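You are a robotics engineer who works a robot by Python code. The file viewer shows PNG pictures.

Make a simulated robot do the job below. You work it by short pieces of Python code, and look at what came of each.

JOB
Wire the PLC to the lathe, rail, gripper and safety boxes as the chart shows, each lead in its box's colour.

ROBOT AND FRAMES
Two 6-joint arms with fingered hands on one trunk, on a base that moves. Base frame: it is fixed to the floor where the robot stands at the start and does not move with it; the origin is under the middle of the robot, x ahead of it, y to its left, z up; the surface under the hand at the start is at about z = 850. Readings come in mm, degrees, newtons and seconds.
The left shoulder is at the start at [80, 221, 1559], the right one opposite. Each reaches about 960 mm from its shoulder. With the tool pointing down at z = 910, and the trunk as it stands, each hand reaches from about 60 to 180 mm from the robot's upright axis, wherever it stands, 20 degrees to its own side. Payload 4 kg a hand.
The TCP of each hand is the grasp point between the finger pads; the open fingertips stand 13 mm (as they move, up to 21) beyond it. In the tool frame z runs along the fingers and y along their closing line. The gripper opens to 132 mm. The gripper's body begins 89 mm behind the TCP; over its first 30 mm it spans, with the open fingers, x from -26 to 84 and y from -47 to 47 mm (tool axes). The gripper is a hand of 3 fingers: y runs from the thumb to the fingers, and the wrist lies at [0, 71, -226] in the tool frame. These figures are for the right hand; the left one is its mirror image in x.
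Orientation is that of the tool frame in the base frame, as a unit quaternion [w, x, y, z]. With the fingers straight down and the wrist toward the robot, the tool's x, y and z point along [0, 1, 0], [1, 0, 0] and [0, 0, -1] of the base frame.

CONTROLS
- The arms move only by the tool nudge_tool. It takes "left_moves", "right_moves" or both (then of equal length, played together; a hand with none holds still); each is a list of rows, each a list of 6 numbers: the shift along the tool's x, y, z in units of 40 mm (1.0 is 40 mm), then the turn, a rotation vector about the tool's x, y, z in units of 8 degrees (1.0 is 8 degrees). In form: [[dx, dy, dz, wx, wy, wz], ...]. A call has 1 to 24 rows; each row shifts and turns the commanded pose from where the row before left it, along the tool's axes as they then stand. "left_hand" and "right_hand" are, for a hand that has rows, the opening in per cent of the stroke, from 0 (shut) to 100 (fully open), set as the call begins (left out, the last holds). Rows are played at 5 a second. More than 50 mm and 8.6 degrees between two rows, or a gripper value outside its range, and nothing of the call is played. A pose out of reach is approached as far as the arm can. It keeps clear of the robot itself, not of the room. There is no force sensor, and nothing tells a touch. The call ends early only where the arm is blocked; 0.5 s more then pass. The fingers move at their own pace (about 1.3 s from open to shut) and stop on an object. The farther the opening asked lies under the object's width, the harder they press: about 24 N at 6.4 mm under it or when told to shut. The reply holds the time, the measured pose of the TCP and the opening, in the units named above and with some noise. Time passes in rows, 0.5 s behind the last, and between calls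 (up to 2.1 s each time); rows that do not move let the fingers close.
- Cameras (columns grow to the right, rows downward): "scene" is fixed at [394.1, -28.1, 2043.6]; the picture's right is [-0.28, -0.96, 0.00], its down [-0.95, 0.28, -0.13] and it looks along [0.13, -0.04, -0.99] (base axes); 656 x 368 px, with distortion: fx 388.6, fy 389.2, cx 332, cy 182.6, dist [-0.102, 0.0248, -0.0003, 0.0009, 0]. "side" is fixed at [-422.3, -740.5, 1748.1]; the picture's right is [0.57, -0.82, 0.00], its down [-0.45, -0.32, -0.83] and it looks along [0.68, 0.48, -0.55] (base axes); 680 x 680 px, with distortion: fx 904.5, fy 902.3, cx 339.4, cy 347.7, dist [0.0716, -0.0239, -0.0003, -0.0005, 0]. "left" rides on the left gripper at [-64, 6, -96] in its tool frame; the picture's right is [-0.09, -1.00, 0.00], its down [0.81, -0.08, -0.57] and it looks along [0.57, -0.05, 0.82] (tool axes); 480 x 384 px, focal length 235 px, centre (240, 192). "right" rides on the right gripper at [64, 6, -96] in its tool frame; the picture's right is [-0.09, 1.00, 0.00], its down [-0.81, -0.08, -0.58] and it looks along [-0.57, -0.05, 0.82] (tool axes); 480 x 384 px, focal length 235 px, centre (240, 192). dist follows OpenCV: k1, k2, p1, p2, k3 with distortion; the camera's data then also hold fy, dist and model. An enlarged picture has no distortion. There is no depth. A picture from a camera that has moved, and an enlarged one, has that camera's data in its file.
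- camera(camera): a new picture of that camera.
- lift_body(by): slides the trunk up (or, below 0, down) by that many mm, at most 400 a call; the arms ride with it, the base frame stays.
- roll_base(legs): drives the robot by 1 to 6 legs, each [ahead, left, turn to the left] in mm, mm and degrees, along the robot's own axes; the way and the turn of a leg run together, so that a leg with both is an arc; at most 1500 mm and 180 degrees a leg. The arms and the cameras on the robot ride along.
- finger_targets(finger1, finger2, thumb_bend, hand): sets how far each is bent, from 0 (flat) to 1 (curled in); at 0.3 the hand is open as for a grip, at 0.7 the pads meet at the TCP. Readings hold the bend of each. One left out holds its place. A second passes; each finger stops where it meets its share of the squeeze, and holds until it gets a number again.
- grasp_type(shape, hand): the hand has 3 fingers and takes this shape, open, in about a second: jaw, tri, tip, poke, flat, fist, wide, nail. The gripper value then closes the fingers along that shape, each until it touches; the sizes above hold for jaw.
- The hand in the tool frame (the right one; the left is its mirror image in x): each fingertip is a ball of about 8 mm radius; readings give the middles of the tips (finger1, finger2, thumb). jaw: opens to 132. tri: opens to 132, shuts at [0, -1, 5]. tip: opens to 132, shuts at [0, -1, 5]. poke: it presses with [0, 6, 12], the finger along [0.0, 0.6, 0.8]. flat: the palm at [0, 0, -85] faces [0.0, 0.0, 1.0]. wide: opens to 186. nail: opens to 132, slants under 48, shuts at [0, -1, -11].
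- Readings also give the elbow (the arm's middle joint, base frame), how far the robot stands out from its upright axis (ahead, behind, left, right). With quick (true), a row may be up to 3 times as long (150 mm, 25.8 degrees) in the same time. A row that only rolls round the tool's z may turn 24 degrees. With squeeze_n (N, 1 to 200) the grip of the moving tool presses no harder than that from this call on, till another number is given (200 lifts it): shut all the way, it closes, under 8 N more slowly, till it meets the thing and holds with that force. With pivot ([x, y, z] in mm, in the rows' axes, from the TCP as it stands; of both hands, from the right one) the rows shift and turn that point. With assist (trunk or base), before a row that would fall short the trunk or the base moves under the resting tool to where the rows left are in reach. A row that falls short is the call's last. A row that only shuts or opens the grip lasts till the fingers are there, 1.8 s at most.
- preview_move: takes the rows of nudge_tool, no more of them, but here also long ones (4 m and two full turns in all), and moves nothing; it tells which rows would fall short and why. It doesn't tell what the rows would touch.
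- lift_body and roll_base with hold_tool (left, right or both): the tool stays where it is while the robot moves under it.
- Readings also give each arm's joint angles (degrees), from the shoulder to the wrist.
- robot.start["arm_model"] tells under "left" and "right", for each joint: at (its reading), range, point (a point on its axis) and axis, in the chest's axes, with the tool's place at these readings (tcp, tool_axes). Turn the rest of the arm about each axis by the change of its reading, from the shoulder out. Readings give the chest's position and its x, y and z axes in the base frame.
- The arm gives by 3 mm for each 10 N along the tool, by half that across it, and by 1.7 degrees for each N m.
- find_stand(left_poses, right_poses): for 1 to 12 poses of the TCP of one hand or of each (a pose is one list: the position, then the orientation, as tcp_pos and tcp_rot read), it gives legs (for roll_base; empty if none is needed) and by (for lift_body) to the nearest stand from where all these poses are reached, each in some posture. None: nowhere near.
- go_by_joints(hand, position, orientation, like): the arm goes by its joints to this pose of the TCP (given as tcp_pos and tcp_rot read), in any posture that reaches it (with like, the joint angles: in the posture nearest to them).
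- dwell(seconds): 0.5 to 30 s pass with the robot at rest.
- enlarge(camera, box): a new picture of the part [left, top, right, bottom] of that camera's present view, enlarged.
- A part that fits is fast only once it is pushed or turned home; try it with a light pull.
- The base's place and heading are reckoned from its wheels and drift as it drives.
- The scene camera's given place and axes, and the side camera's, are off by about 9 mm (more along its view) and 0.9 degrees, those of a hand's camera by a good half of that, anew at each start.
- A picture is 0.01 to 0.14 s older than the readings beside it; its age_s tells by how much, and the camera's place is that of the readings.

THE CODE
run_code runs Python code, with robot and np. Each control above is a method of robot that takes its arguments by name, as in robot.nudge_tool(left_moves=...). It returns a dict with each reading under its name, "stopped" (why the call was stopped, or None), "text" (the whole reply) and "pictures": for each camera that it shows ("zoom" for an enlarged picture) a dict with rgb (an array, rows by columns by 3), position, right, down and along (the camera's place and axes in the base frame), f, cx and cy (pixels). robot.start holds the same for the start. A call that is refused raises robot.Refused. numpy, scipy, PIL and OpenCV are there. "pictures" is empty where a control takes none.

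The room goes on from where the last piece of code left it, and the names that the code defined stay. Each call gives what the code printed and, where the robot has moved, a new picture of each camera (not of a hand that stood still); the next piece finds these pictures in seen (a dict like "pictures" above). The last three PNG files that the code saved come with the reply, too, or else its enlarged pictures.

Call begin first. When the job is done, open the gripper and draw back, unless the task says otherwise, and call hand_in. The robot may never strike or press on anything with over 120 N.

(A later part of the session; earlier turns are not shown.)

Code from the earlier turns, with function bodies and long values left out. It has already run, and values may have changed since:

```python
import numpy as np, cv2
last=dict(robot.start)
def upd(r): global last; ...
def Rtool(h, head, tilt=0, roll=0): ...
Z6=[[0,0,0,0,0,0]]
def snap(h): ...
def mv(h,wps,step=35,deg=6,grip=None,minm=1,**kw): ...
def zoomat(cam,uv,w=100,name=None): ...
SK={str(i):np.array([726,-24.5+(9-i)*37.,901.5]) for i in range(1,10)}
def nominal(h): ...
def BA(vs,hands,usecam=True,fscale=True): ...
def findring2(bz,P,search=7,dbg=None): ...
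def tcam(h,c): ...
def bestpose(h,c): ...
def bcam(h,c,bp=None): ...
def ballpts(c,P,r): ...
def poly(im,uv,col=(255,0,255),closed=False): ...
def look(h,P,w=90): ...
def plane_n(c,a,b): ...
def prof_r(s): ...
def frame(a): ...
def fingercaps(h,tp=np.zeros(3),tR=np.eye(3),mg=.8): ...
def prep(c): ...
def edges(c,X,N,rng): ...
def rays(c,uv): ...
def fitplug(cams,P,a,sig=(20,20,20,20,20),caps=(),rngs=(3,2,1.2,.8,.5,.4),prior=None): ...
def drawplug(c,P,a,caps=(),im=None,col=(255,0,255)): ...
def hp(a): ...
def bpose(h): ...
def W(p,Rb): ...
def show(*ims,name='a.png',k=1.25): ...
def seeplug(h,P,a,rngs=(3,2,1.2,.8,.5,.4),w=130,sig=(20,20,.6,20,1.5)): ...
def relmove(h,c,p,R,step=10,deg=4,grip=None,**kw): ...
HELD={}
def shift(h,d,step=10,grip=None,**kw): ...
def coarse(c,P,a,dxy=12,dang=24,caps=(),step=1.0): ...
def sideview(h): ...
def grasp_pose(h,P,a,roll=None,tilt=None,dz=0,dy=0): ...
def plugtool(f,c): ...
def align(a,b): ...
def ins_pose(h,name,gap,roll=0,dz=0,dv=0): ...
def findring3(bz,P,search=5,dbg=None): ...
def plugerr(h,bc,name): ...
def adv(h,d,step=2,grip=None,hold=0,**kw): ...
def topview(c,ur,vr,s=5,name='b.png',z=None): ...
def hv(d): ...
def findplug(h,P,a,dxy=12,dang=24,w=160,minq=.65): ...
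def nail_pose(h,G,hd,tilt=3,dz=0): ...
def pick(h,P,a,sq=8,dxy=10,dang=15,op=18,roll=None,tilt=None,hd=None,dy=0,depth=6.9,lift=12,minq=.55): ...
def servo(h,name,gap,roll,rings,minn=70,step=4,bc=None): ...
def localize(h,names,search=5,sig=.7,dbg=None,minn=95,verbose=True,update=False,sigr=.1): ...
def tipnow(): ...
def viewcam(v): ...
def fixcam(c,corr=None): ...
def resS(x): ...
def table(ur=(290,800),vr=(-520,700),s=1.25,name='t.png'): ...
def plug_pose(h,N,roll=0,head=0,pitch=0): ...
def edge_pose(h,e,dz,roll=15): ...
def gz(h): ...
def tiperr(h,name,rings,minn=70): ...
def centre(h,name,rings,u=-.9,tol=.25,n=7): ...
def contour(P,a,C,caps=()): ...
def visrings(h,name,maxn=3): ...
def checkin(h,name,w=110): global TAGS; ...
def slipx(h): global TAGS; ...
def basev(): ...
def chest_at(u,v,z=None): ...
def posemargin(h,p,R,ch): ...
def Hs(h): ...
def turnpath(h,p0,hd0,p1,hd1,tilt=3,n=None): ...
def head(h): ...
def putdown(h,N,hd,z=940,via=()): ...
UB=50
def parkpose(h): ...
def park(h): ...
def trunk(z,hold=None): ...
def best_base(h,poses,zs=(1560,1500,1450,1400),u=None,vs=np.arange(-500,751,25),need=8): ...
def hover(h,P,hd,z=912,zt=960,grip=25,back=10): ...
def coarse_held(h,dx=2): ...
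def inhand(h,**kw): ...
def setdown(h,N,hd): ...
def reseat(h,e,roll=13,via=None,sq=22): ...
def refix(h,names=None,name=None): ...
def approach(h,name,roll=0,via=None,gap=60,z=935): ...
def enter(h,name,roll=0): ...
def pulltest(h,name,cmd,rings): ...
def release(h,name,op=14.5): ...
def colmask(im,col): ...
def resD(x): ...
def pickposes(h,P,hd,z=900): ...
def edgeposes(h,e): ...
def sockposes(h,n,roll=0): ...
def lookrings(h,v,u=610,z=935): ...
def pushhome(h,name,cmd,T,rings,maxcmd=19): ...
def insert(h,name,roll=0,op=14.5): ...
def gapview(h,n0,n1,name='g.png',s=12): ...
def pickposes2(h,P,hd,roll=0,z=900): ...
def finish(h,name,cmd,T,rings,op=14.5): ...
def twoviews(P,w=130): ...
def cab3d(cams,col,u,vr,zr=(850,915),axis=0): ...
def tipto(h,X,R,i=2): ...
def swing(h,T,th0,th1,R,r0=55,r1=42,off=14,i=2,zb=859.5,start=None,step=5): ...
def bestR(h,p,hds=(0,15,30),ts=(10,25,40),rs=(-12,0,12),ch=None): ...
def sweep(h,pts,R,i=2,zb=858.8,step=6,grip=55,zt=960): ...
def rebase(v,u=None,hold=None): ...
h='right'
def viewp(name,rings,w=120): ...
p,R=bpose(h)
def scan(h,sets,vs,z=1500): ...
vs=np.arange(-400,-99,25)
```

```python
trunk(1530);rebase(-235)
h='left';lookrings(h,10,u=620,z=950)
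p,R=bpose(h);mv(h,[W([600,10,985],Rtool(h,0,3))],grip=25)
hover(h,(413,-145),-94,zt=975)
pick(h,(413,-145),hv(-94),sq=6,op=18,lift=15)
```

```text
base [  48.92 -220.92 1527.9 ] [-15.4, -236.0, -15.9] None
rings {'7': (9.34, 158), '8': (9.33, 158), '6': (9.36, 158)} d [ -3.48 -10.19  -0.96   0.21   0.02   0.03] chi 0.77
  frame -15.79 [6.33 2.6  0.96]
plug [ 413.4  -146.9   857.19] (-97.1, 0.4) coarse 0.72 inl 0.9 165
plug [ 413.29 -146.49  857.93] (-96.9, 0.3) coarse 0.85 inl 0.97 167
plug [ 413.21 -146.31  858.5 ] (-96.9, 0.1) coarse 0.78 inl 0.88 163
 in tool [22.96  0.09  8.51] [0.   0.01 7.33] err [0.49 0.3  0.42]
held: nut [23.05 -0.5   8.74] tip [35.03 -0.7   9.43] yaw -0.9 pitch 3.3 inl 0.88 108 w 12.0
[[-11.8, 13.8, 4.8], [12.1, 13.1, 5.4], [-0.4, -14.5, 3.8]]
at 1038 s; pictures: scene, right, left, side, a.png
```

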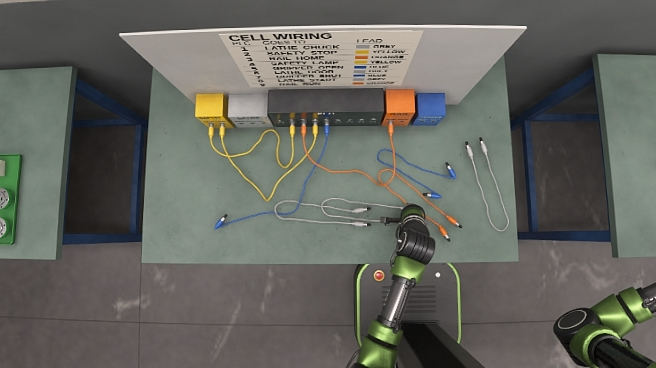

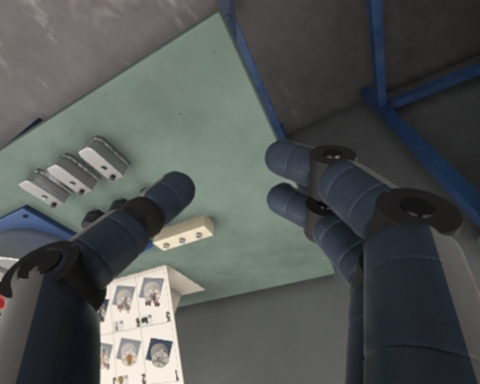

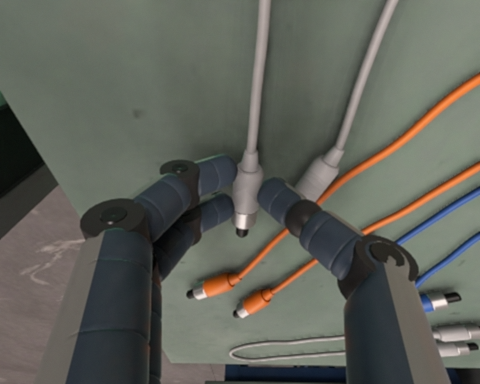

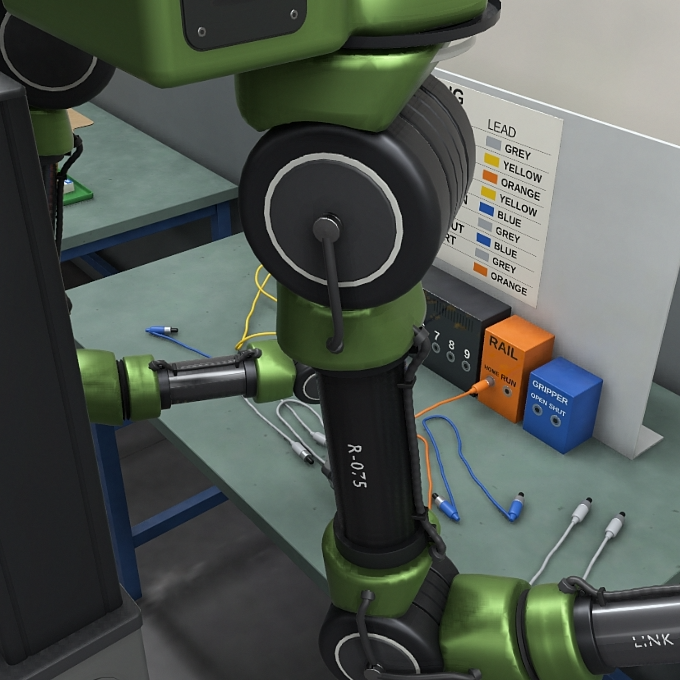

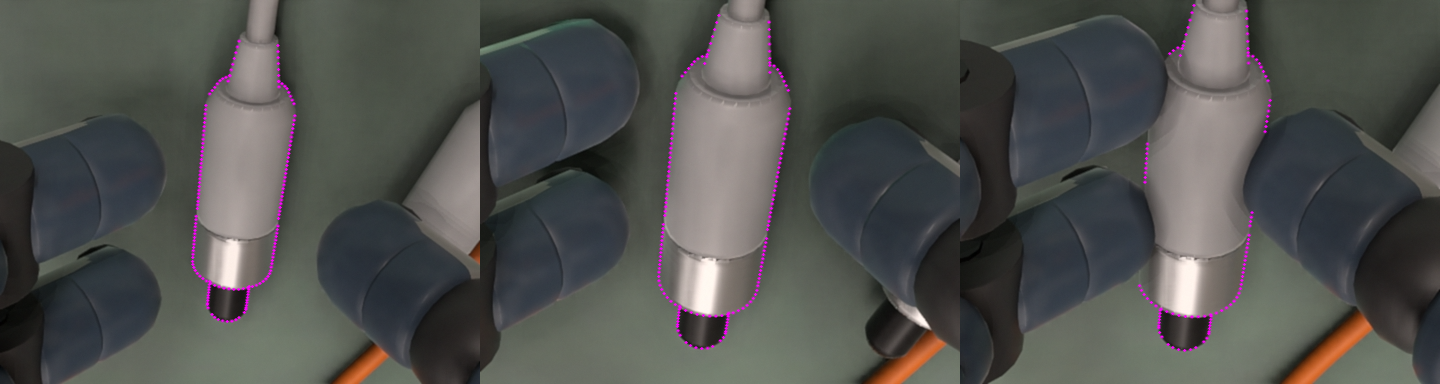

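```python
mv(h,[W([425,-115,990],Rtool(h,-90,3))],step=15)
reseat(h,'PLCR',via=[([520,-90,1040],-45),([600,-55,1045],-8)])
table((330,760),(-320,320),2,'b.png')
```

```text
held: nut [22.83 -0.18 10.91] tip [34.69 -0.19 12.77] yaw -0.1 pitch 8.9 inl 0.12 33 w 0.3
Traceback (most recent call last):
  File "code148", line 2, in <module>
    reseat(h,'PLCR',via=[([520,-90,1040],-45),([600,-55,1045],-8)])
    ~~~~~~^^^^^^^^^^^^^^^^^^^^^^^^^^^^^^^^^^^^^^^^^^^^^^^^^^^^^^^^^
  File "code68", line 15, in reseat
    if last[h+'_grip_width']<5: show(im);raise Exception('lost the plug')
                                         ^^^^^^^^^^^^^^^^^^^^^^^^^^^^^^^^
Exception: lost the plug
at 1048 s; pictures: scene, left, side, a.png
```

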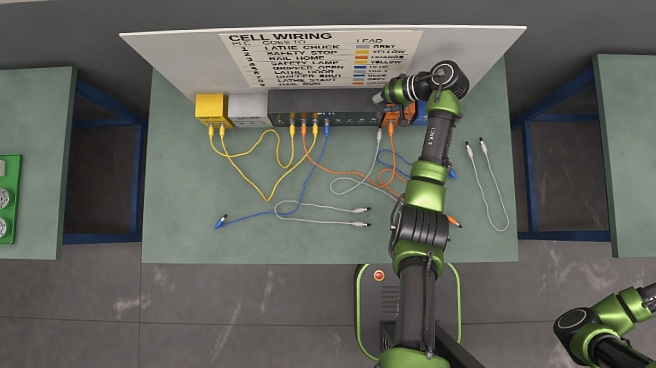

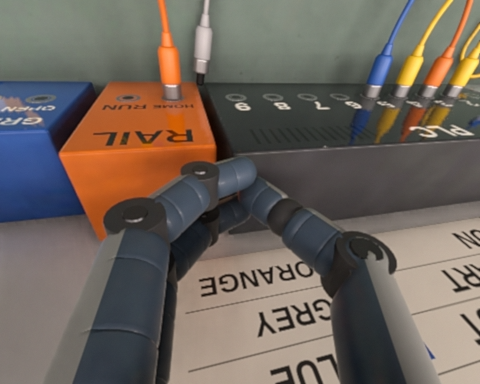

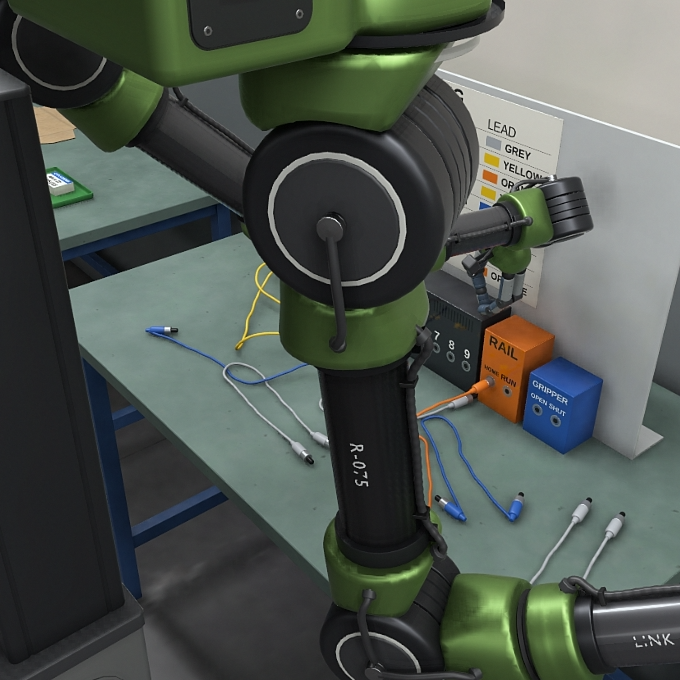

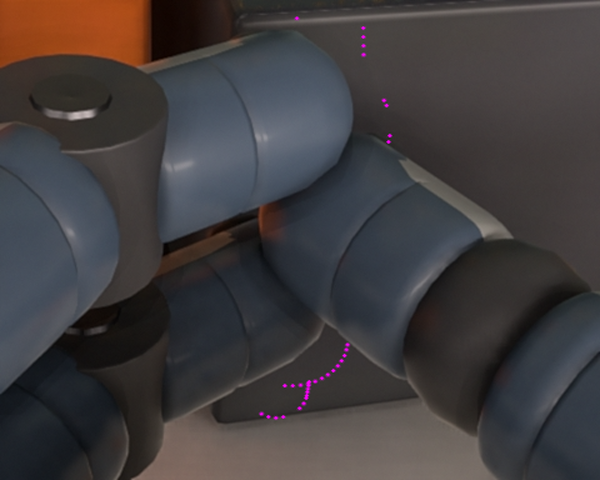

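```python
p,R=bpose(h);mv(h,[W(p+[0,0,15],R),W([640,-45,1040],Rtool(h,0,3))],step=25,grip=25);park(h)
table((380,760),(-320,220),2.6,'b.png')
```

```text
at 1053 s; pictures: scene, left, side, b.png
```

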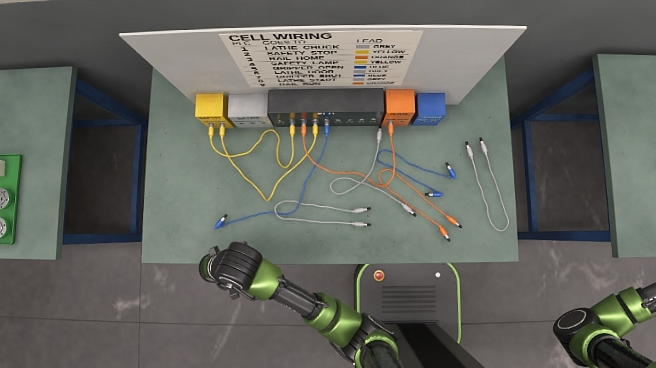

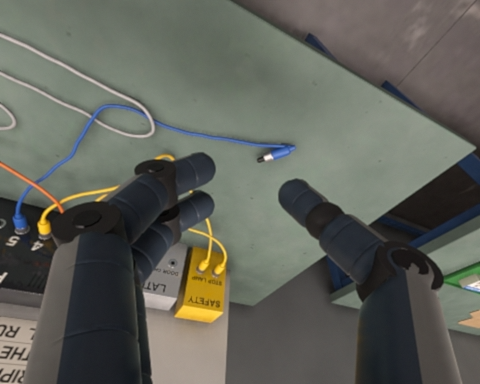

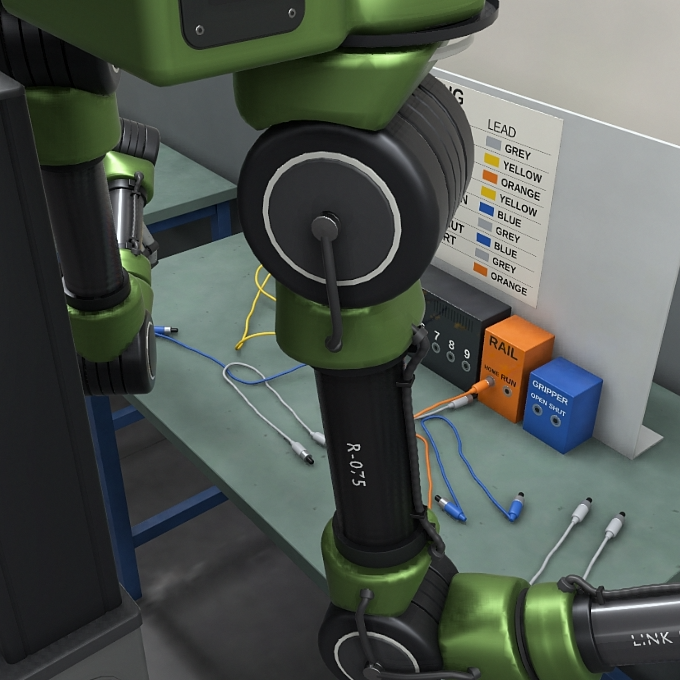

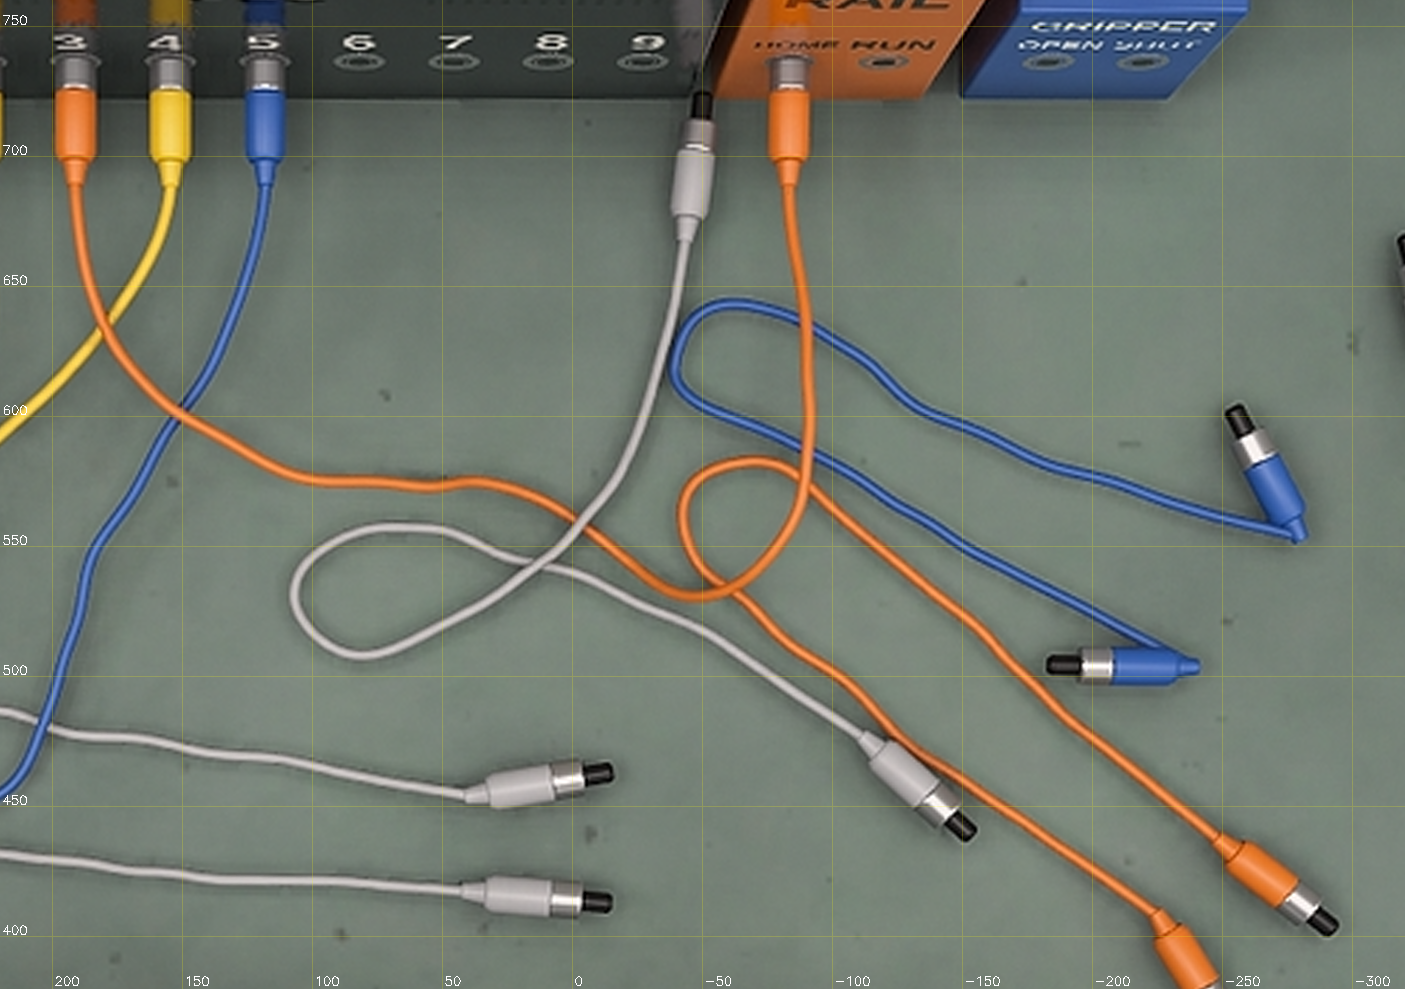

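```python
upd(robot.nudge_tool(left_moves=Z6*7,left_hand=95));print(last['left_fingertips'])
p,R=bpose(h);mv(h,turnpath(h,p,head(h),[560,-60,1000],0),step=40,deg=7)
sweep(h,[(662,-59),(655,-25),(635,5),(618,22)],Rtool(h,0,5,-8),grip=95,step=5,zt=975)
mv(h,[W([610,0,965],Rtool(h,0,3))],grip=50)
c=bcam(h,snap(h));topview(c,(560,730),(-110,110),s=4,name='b.png')
```

```text
[[-11.5, 69.5, 5.5], [12.1, 70.1, 5.4], [-0.4, -72.2, 3.4]]
at 1071 s; pictures: scene, left, side, b.png
```

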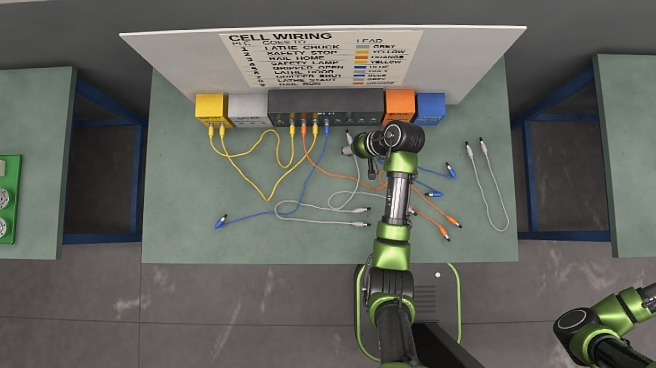

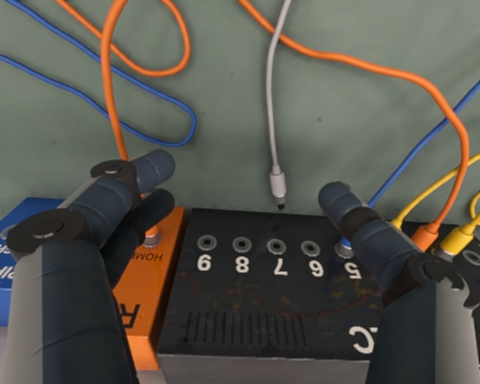

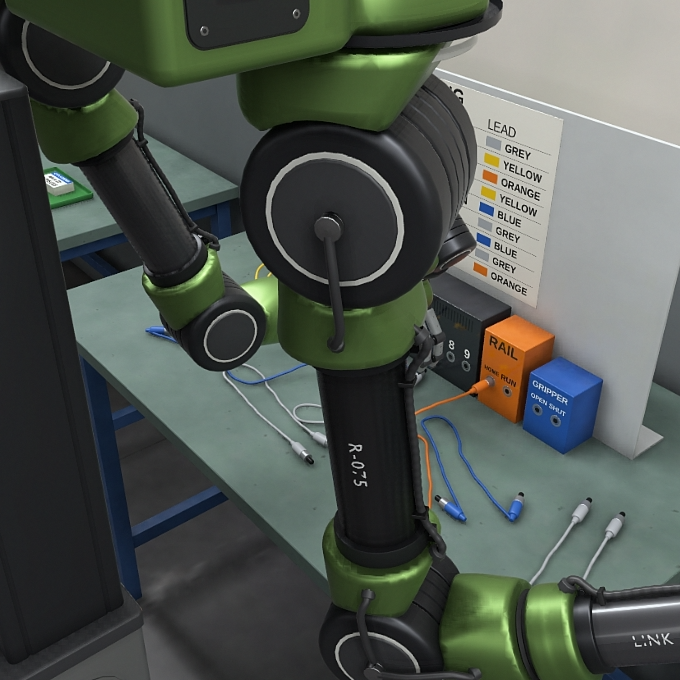

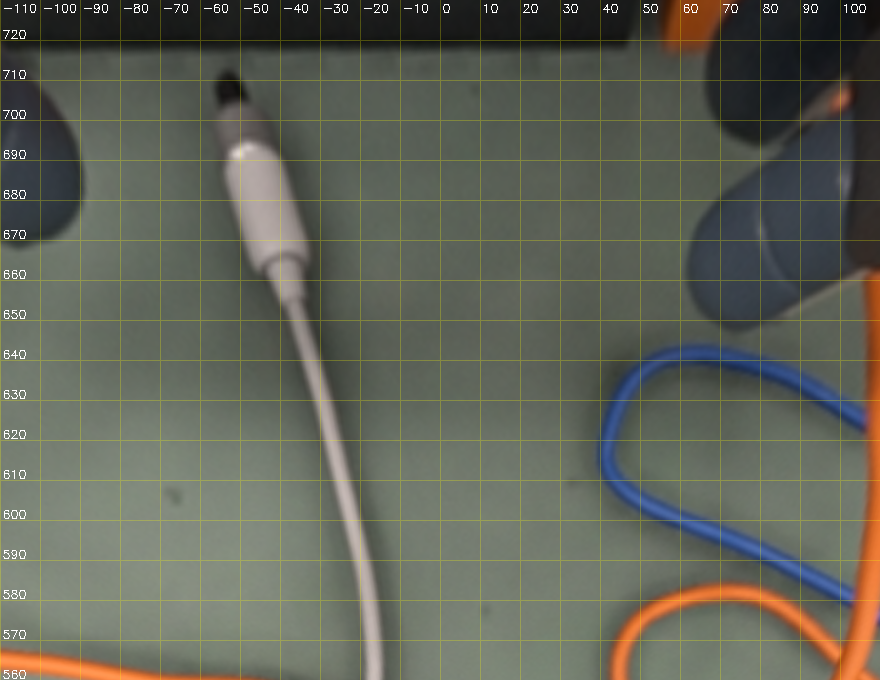

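```python
hover(h,(700,50),17,zt=950,grip=19)
pick(h,(700,50),hv(17),sq=6,op=17,lift=15,roll=0.5)
reseat(h,'PLCR')
```

```text
plug [699.05  50.01 858.02] (16.7, -0.3) coarse 0.87 inl 0.97 165
plug [698.21  51.02 858.45] (16.7, -0.3) coarse 0.88 inl 0.99 161
plug [697.68  50.24 857.66] (16.8, -0.6) coarse 0.86 inl 0.98 163
 in tool [22.25 -1.47  8.2 ] [ 0.   -1.45  6.9 ] err [-0.26 -1.13  0.23]
held: nut [22.14 -0.08  8.3 ] tip [34.13 -0.23  8.96] yaw -0.7 pitch 3.2 inl 0.94 106 w 9.4
[[-13.0, 12.9, 5.2], [11.4, 13.2, 6.7], [0.1, -14.0, 3.6]]
held: nut [22.14 -0.11  8.05] tip [34.12 -0.28  8.64] yaw -0.8 pitch 2.8 inl 0.93 106 w 9.3
  push 5 gz 5.89 q 0.96 w 10.5
  push 6 gz 5.9 q 0.96 w 10.2
  push 7 gz 5.76 q 0.95 w 10.2
  push 8 gz 5.46 q 0.94 w 10.3
  push 9 gz 5.06 q 0.93 w 10.2
  push 10 gz 3.21 q 0.87 w 10.6
held: nut [22.2   0.17  4.84] tip [34.16 -0.24  5.72] yaw -1.9 pitch 4.2 inl 0.87 103 w 10.4
  gz 3.21 [[-12.2, 12.0, 5.8], [12.5, 13.0, 5.3], [0.2, -12.5, 3.3]]
at 1091 s; pictures: scene, left, side, a.png, r.png
```

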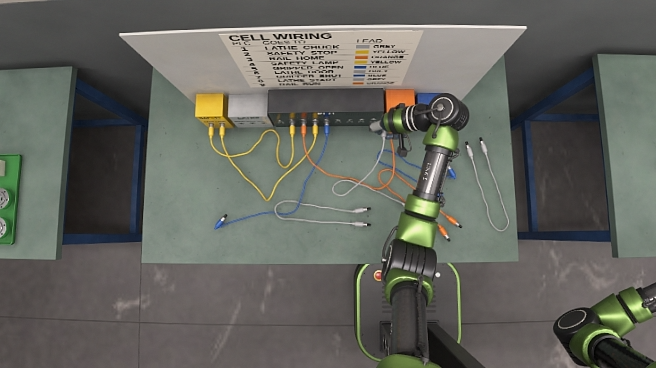

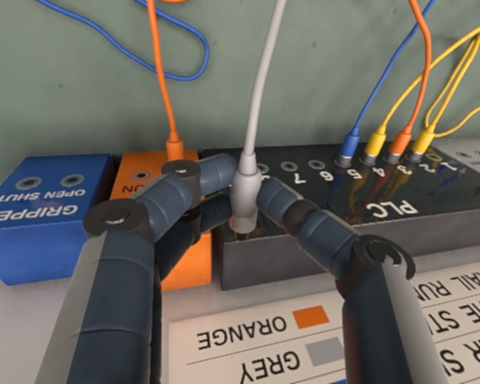

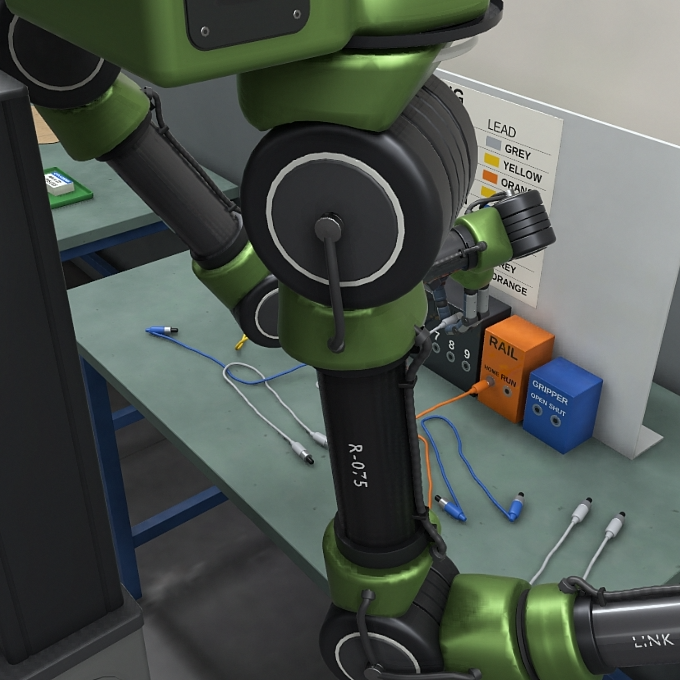

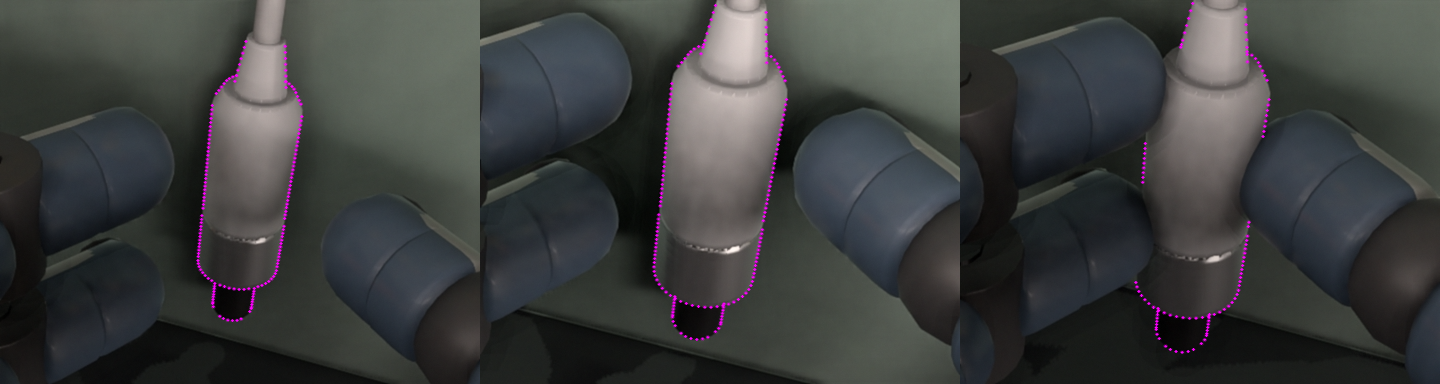

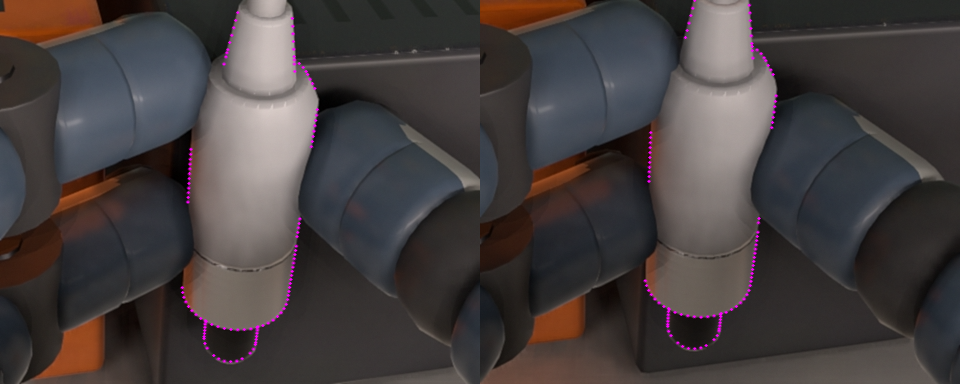

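```python
def pulltest(h,name,cmd,rings):
    P,a=HELD[h]
    for to in(10,17,12):
        adv(h,[to-cmd,0,0],step=2);cmd=to
        if to==10:
            bc,d=localize(h,rings,minn=60,verbose=False);print('  pull: tip',bc['tp']+bc['tR']@(P+12*a)-SK[name],bc.get('nr'));im=zoomat(h,(240,205),100)['rgb']
    return im
im=approach(h,'6',roll=12,z=945)
insert(h,'6',roll=12,op=13)
```

```text
held: nut [22.45 -0.01  5.02] tip [34.41 -0.44  5.85] yaw -2.0 pitch 3.9 inl 0.89 103 w 10.5
  gz 3.48
held: nut [22.47 -0.34  5.03] tip [34.44 -0.8   5.82] yaw -2.2 pitch 3.8 inl 0.88 104 w 10.2
rings {'1': (9.74, 138), '7': (9.52, 104), '6': (9.57, 158)} d [ 0.89  1.18 -0.3   0.04  0.   -0.15] chi 1.14
nut-socket [-27.85   0.1   -0.74] tip-socket [-15.85   0.11  -0.76] axis (0.1, -0.1)
  rings ['6']
  centred [-0.88  0.02  0.16] n 3 rings 1
  cmd 1.9 tip [ 0.61 -0.31  0.39]
  cmd 3.4 tip [ 1.77 -0.1   0.01]
  cmd 6.4 tip [4.9  0.17 0.11] 1
  cmd 9.4 tip [ 5.84  0.34 -0.2 ] 1
  cmd 11.4 tip [6.54 0.35 0.21] 1
  cmd 13.4 tip [ 7.43  0.47 -0.12] 1
no rings
  cmd 15.4 tip [11.11 -0.38 -0.3 ] 0
no rings
  cmd 17.4 tip [11.5  -0.32 -0.33] 0
  slip -1.14 q 0.93
no rings
  pull: tip [11.11 -0.5   0.87] None
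no rings
6 CHECK nut-socket [-1.39 -1.27 -0.08] axis (-0.3, -0.2) inl 0.83 135 rings None
at 1115 s; pictures: scene, left, side, a.png
```

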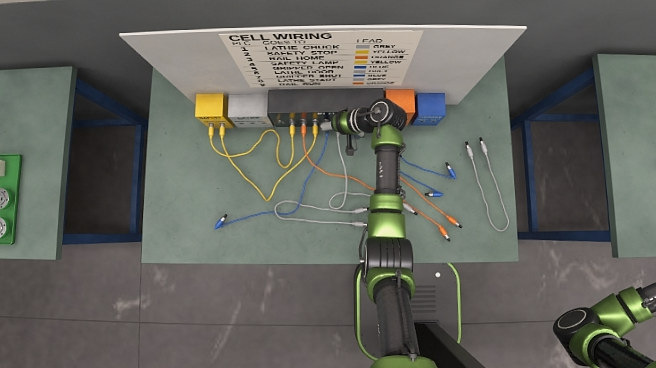

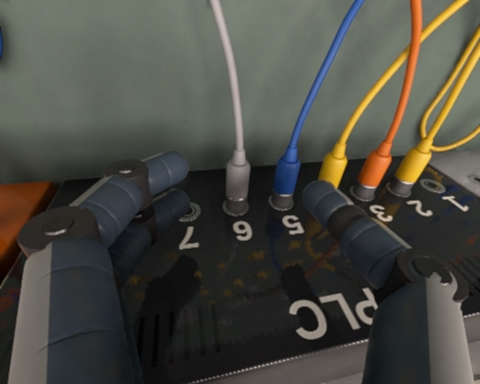

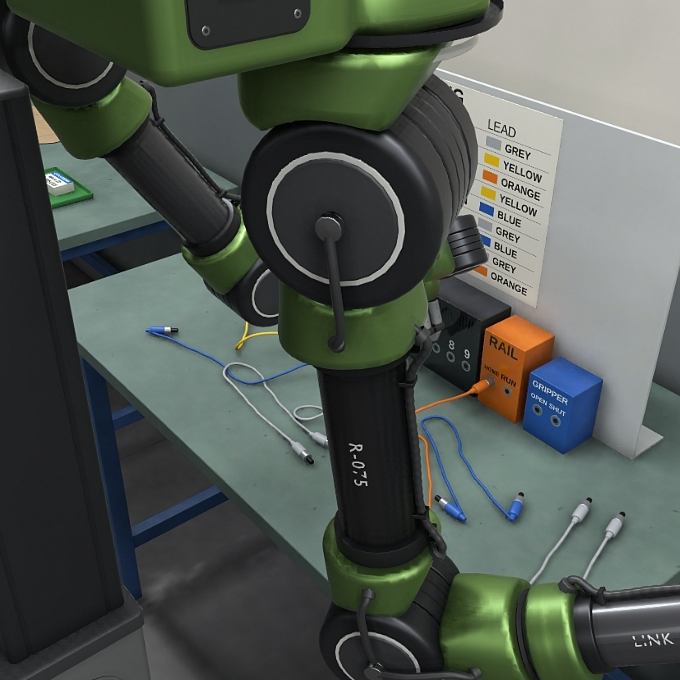

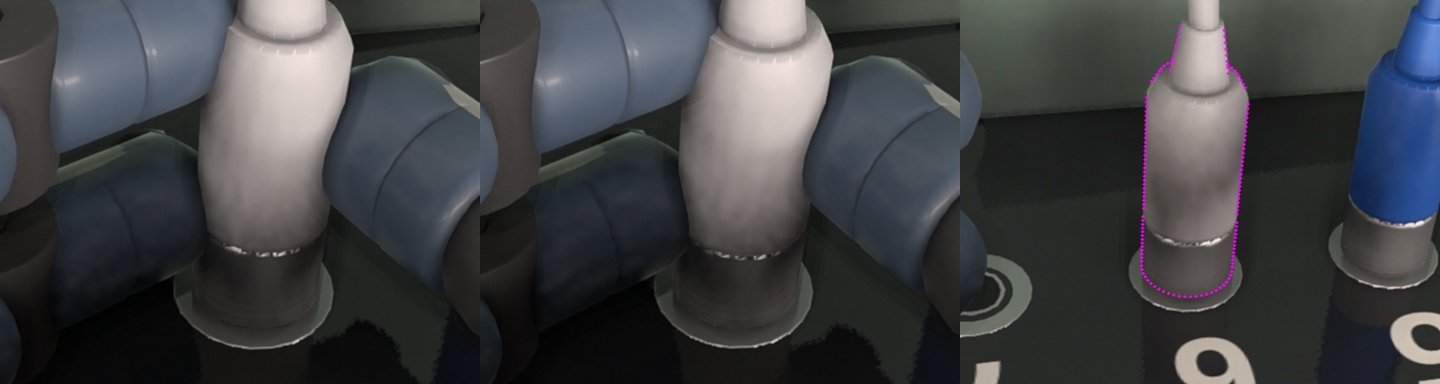

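```python
park(h);table((330,700),(-320,220),2.6,'b.png')
vs=np.arange(-300,701,25)
for hd in (-130,-160,-190):
    print(hd);best_base('left',pickposes('left',(440,-143),hd),zs=(1530,),vs=vs);best_base('right',pickposes('right',(440,-143),hd),zs=(1530,),vs=vs)
print('DOOR');best_base('left',sockposes('left','DOOR',0),zs=(1530,1500),vs=vs);best_base('right',sockposes('right','DOOR',0),zs=(1530,1500),vs=np.arange(-300,901,25))
```

```text
-130
  z 1530 best v -300 margin 39.6 ok [(-300, -150), (75, 175)]
  z 1530 best v -300 margin 23.8 ok [(-300, -150)]
-160
  z 1530 best v -175 margin 45.5 ok [(-300, 150)]
  z 1530 best v -300 margin 37.2 ok [(-300, 25)]
-190
  z 1530 best v 0 margin 43.2 ok [(-300, 125)]
  z 1530 best v -200 margin 46.4 ok [(-300, 200)]
DOOR
  z 1530 best v 100 margin 23.2 ok [(-75, 250)]
  z 1500 best v 0 margin 28.3 ok [(-125, 300)]
  z 1530 best v 675 margin 23.2 ok [(500, 825)]
  z 1500 best v 775 margin 27.8 ok [(450, 875)]
at 1119 s; pictures: scene, left, side, b.png
```

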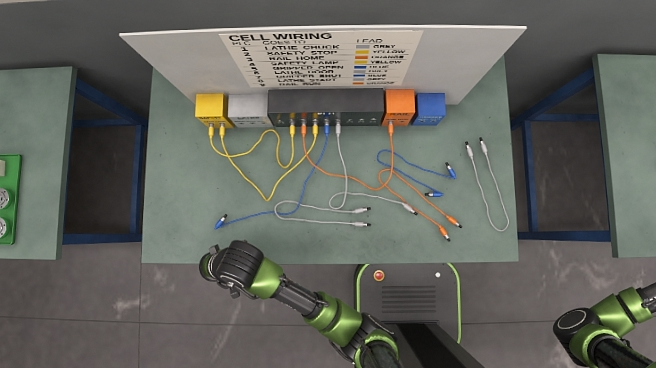

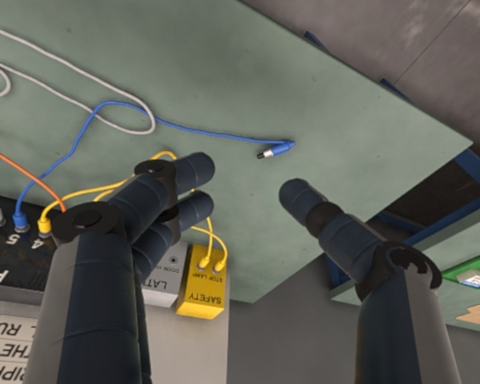

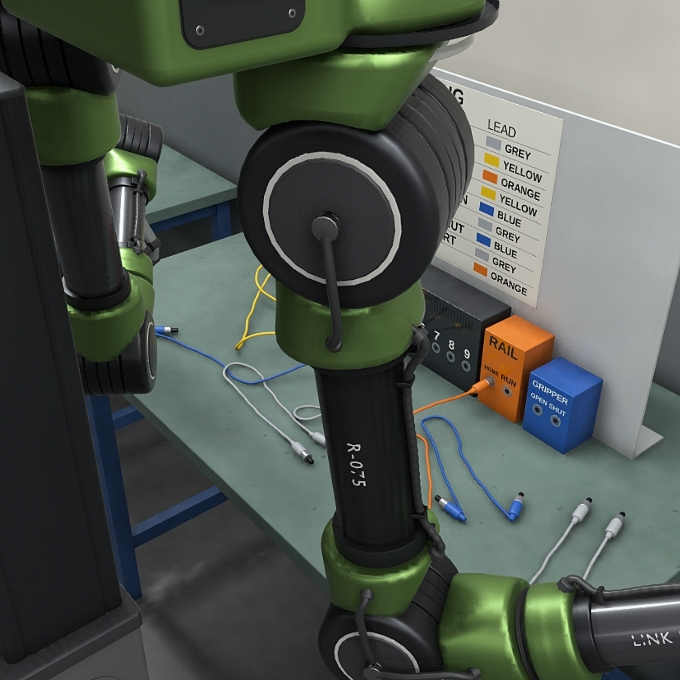

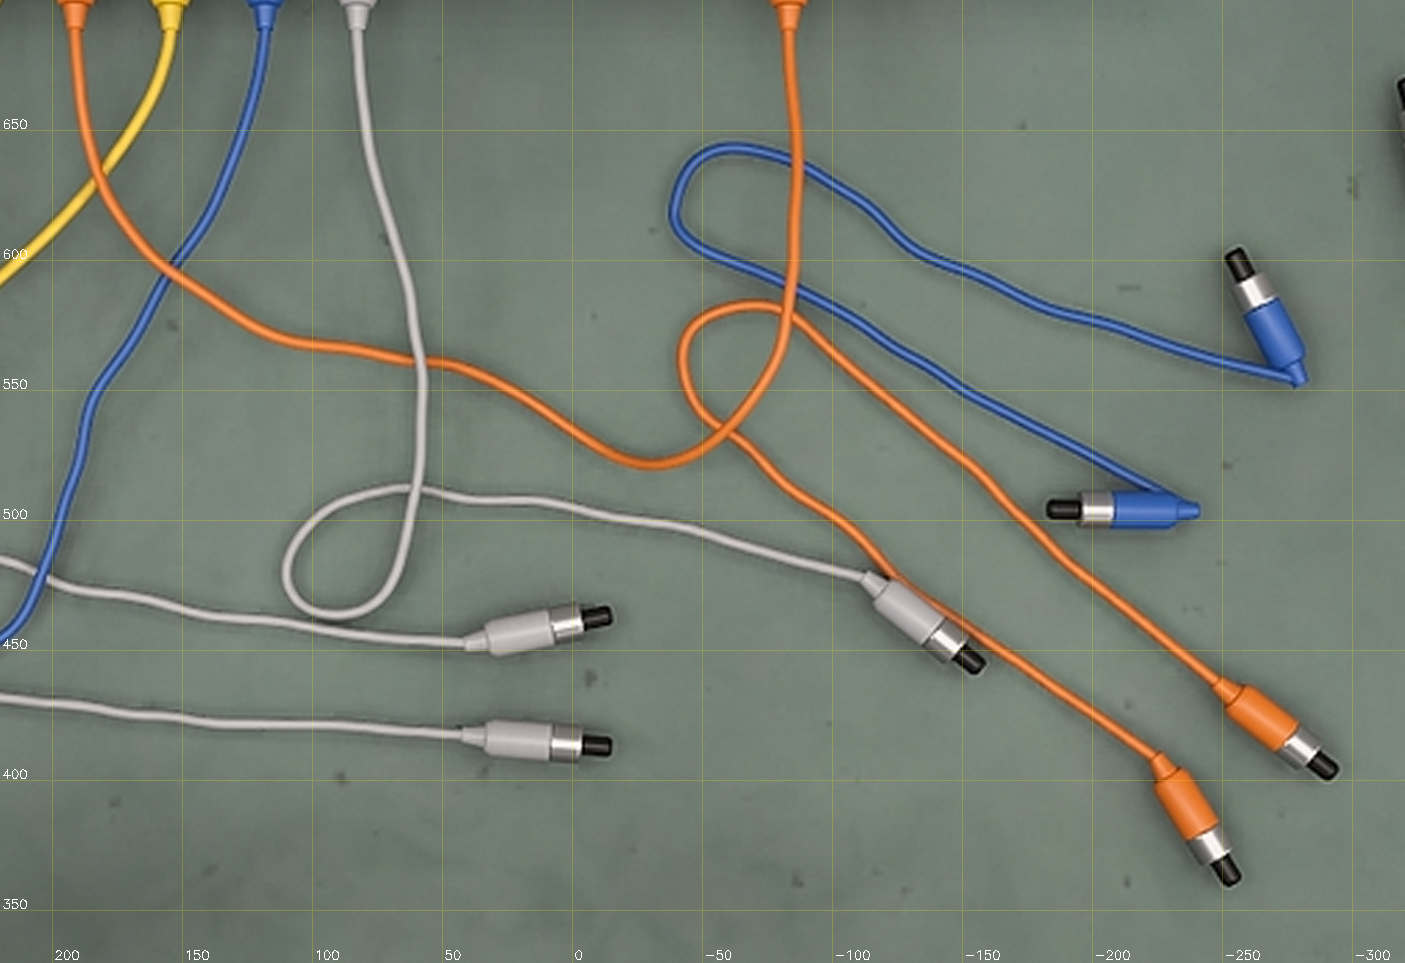

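```python
p,R=bpose(h);mv(h,turnpath(h,p,head(h),[490,-60,990],-10),step=40,deg=7)
sweep(h,[(505,-66),(470,-70),(438,-74)],Rtool(h,-10,5,-15),step=5,zt=950)
mv(h,[W([450,-100,935],Rtool(h,-50,3))],grip=50)
c=bcam(h,snap(h));topview(c,(370,540),(-220,0),s=4,name='b.png')
```

```text
at 1132 s; pictures: scene, left, side, b.png
```

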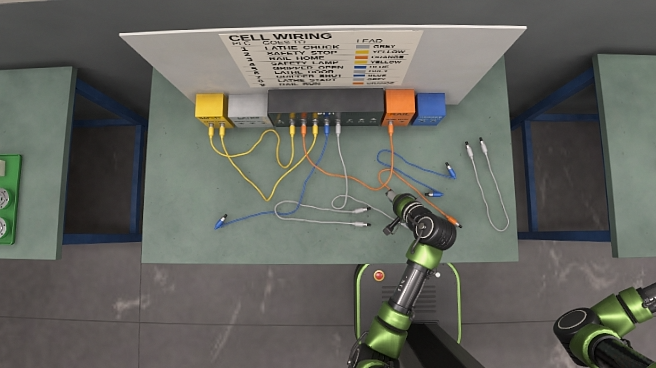

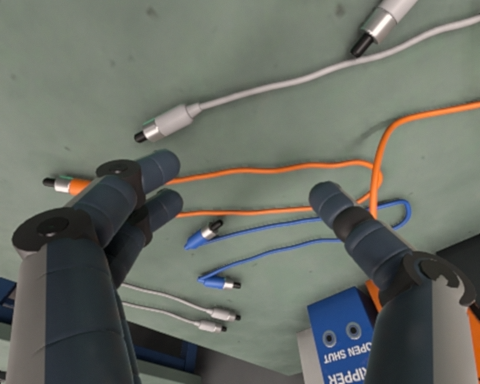

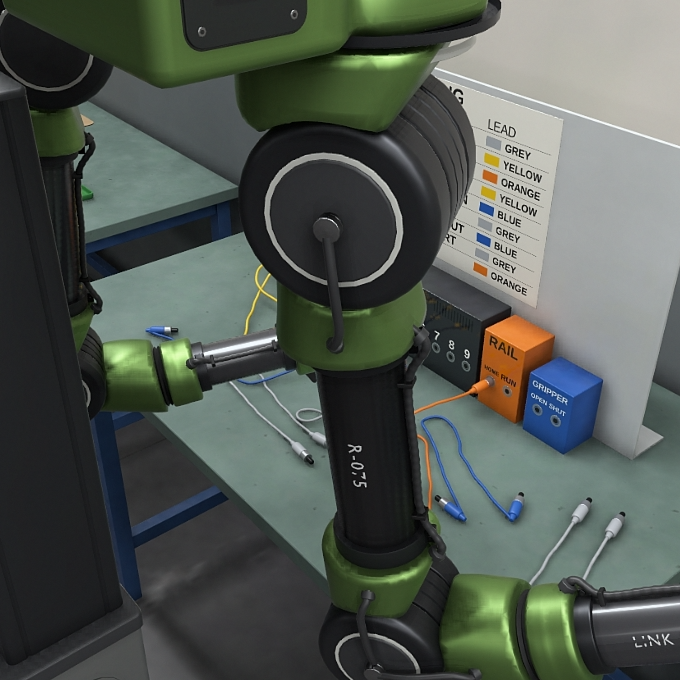

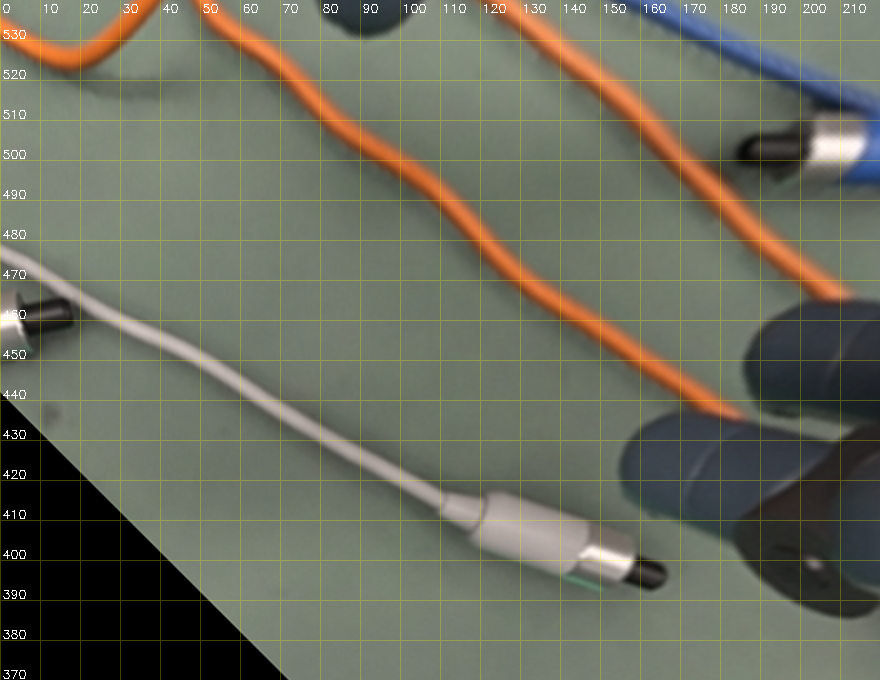

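```python
vs=np.arange(-275,151,25)
scan('left',{'pick':pickposes('left',(399,-156),-108),'pick z1000':pickposes('left',(420,-140),-95,z=1000),'PLCR':edgeposes('left','PLCR'),'PLCL':edgeposes('left','PLCL')},vs,1530)
print(basev())
```

```text
pick [(-275, 0), (-250, -7), (-225, 0), (-200, 6), (-175, 12), (-150, 17), (-125, 22), (-100, 26), (-75, 29), (-50, 32), (-25, 35), (0, 37), (25, 38), (50, 38), (75, 38), (100, 38), (125, 35), (150, 28)]
pick z1000 [(-275, 0), (-250, 5), (-225, 11), (-200, 16), (-175, 20), (-150, 24), (-125, 27), (-100, 29), (-75, 32), (-50, 35), (-25, 36), (0, 36), (25, 35), (50, 35), (75, 35), (100, 36), (125, 34), (150, 27)]
PLCR [(-275, 11), (-250, 9), (-225, 7), (-200, 6), (-175, 4), (-150, 3), (-125, -99), (-100, -99), (-75, -99), (-50, -99), (-25, -99), (0, -99), (25, -99), (50, -99), (75, -99), (100, -99), (125, -99), (150, -99)]
PLCL [(-275, -99), (-250, -99), (-225, 8), (-200, 15), (-175, 21), (-150, 23), (-125, 21), (-100, 20), (-75, 18), (-50, 16), (-25, 15), (0, 14), (25, 12), (50, 11), (75, 10), (100, 9), (125, 8), (150, 7)]
[  45.33 -235.34 1526.8 ]
at 1132 s; pictures: none, as the robot has not moved
```

```python
mv(h,[W([480,-80,985],Rtool(h,-30,3))],grip=25)
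rebase(-180);lookrings(h,0,u=620,z=955)
mv(h,[W([600,0,985],Rtool(h,0,3))],grip=25)
hover(h,(399,-156),-108,zt=975)
pick(h,(399,-156),hv(-108),sq=6,op=19,lift=15)
print('gz',gz(h),head(h))
```

```text
base [  51.19 -185.15 1527.4 ] [4.7, -182.7, -15.5] None
rings {'8': (9.52, 158), '9': (9.51, 158), '7': (9.54, 158)} d [ 0.18  1.04 -0.26  0.16  0.   -0.04] chi 0.35
  frame -15.76 [5.77 1.28 0.26]
plug [ 399.87 -152.62  858.46] (-109.1, 0.7) coarse 0.76 inl 0.92 167
plug [ 400.46 -151.8   858.15] (-109.0, 0.3) coarse 0.84 inl 0.99 161
plug [ 399.97 -152.48  858.55] (-109.0, 0.2) coarse 0.78 inl 0.91 163
 in tool [23.16 -1.65  8.55] [ 0.   -1.52  7.37] err [ 0.7  -1.27  0.42]
held: nut [23.03  0.   10.08] tip [34.99  0.49 10.84] yaw 2.3 pitch 3.6 inl 0.43 112 w 12.0
  coarse 0.78
held: nut [21.77  3.18  8.87] tip [33.66  4.65  9.52] yaw 7.0 pitch 3.1 inl 0.95 109 w 12.0
[[-12.5, 12.4, 5.2], [11.7, 15.5, 5.5], [0.1, -13.9, 4.6]]
gz 7.671333420471765 250.71425786887937
at 1151 s; pictures: scene, right, left, side, a.png
```

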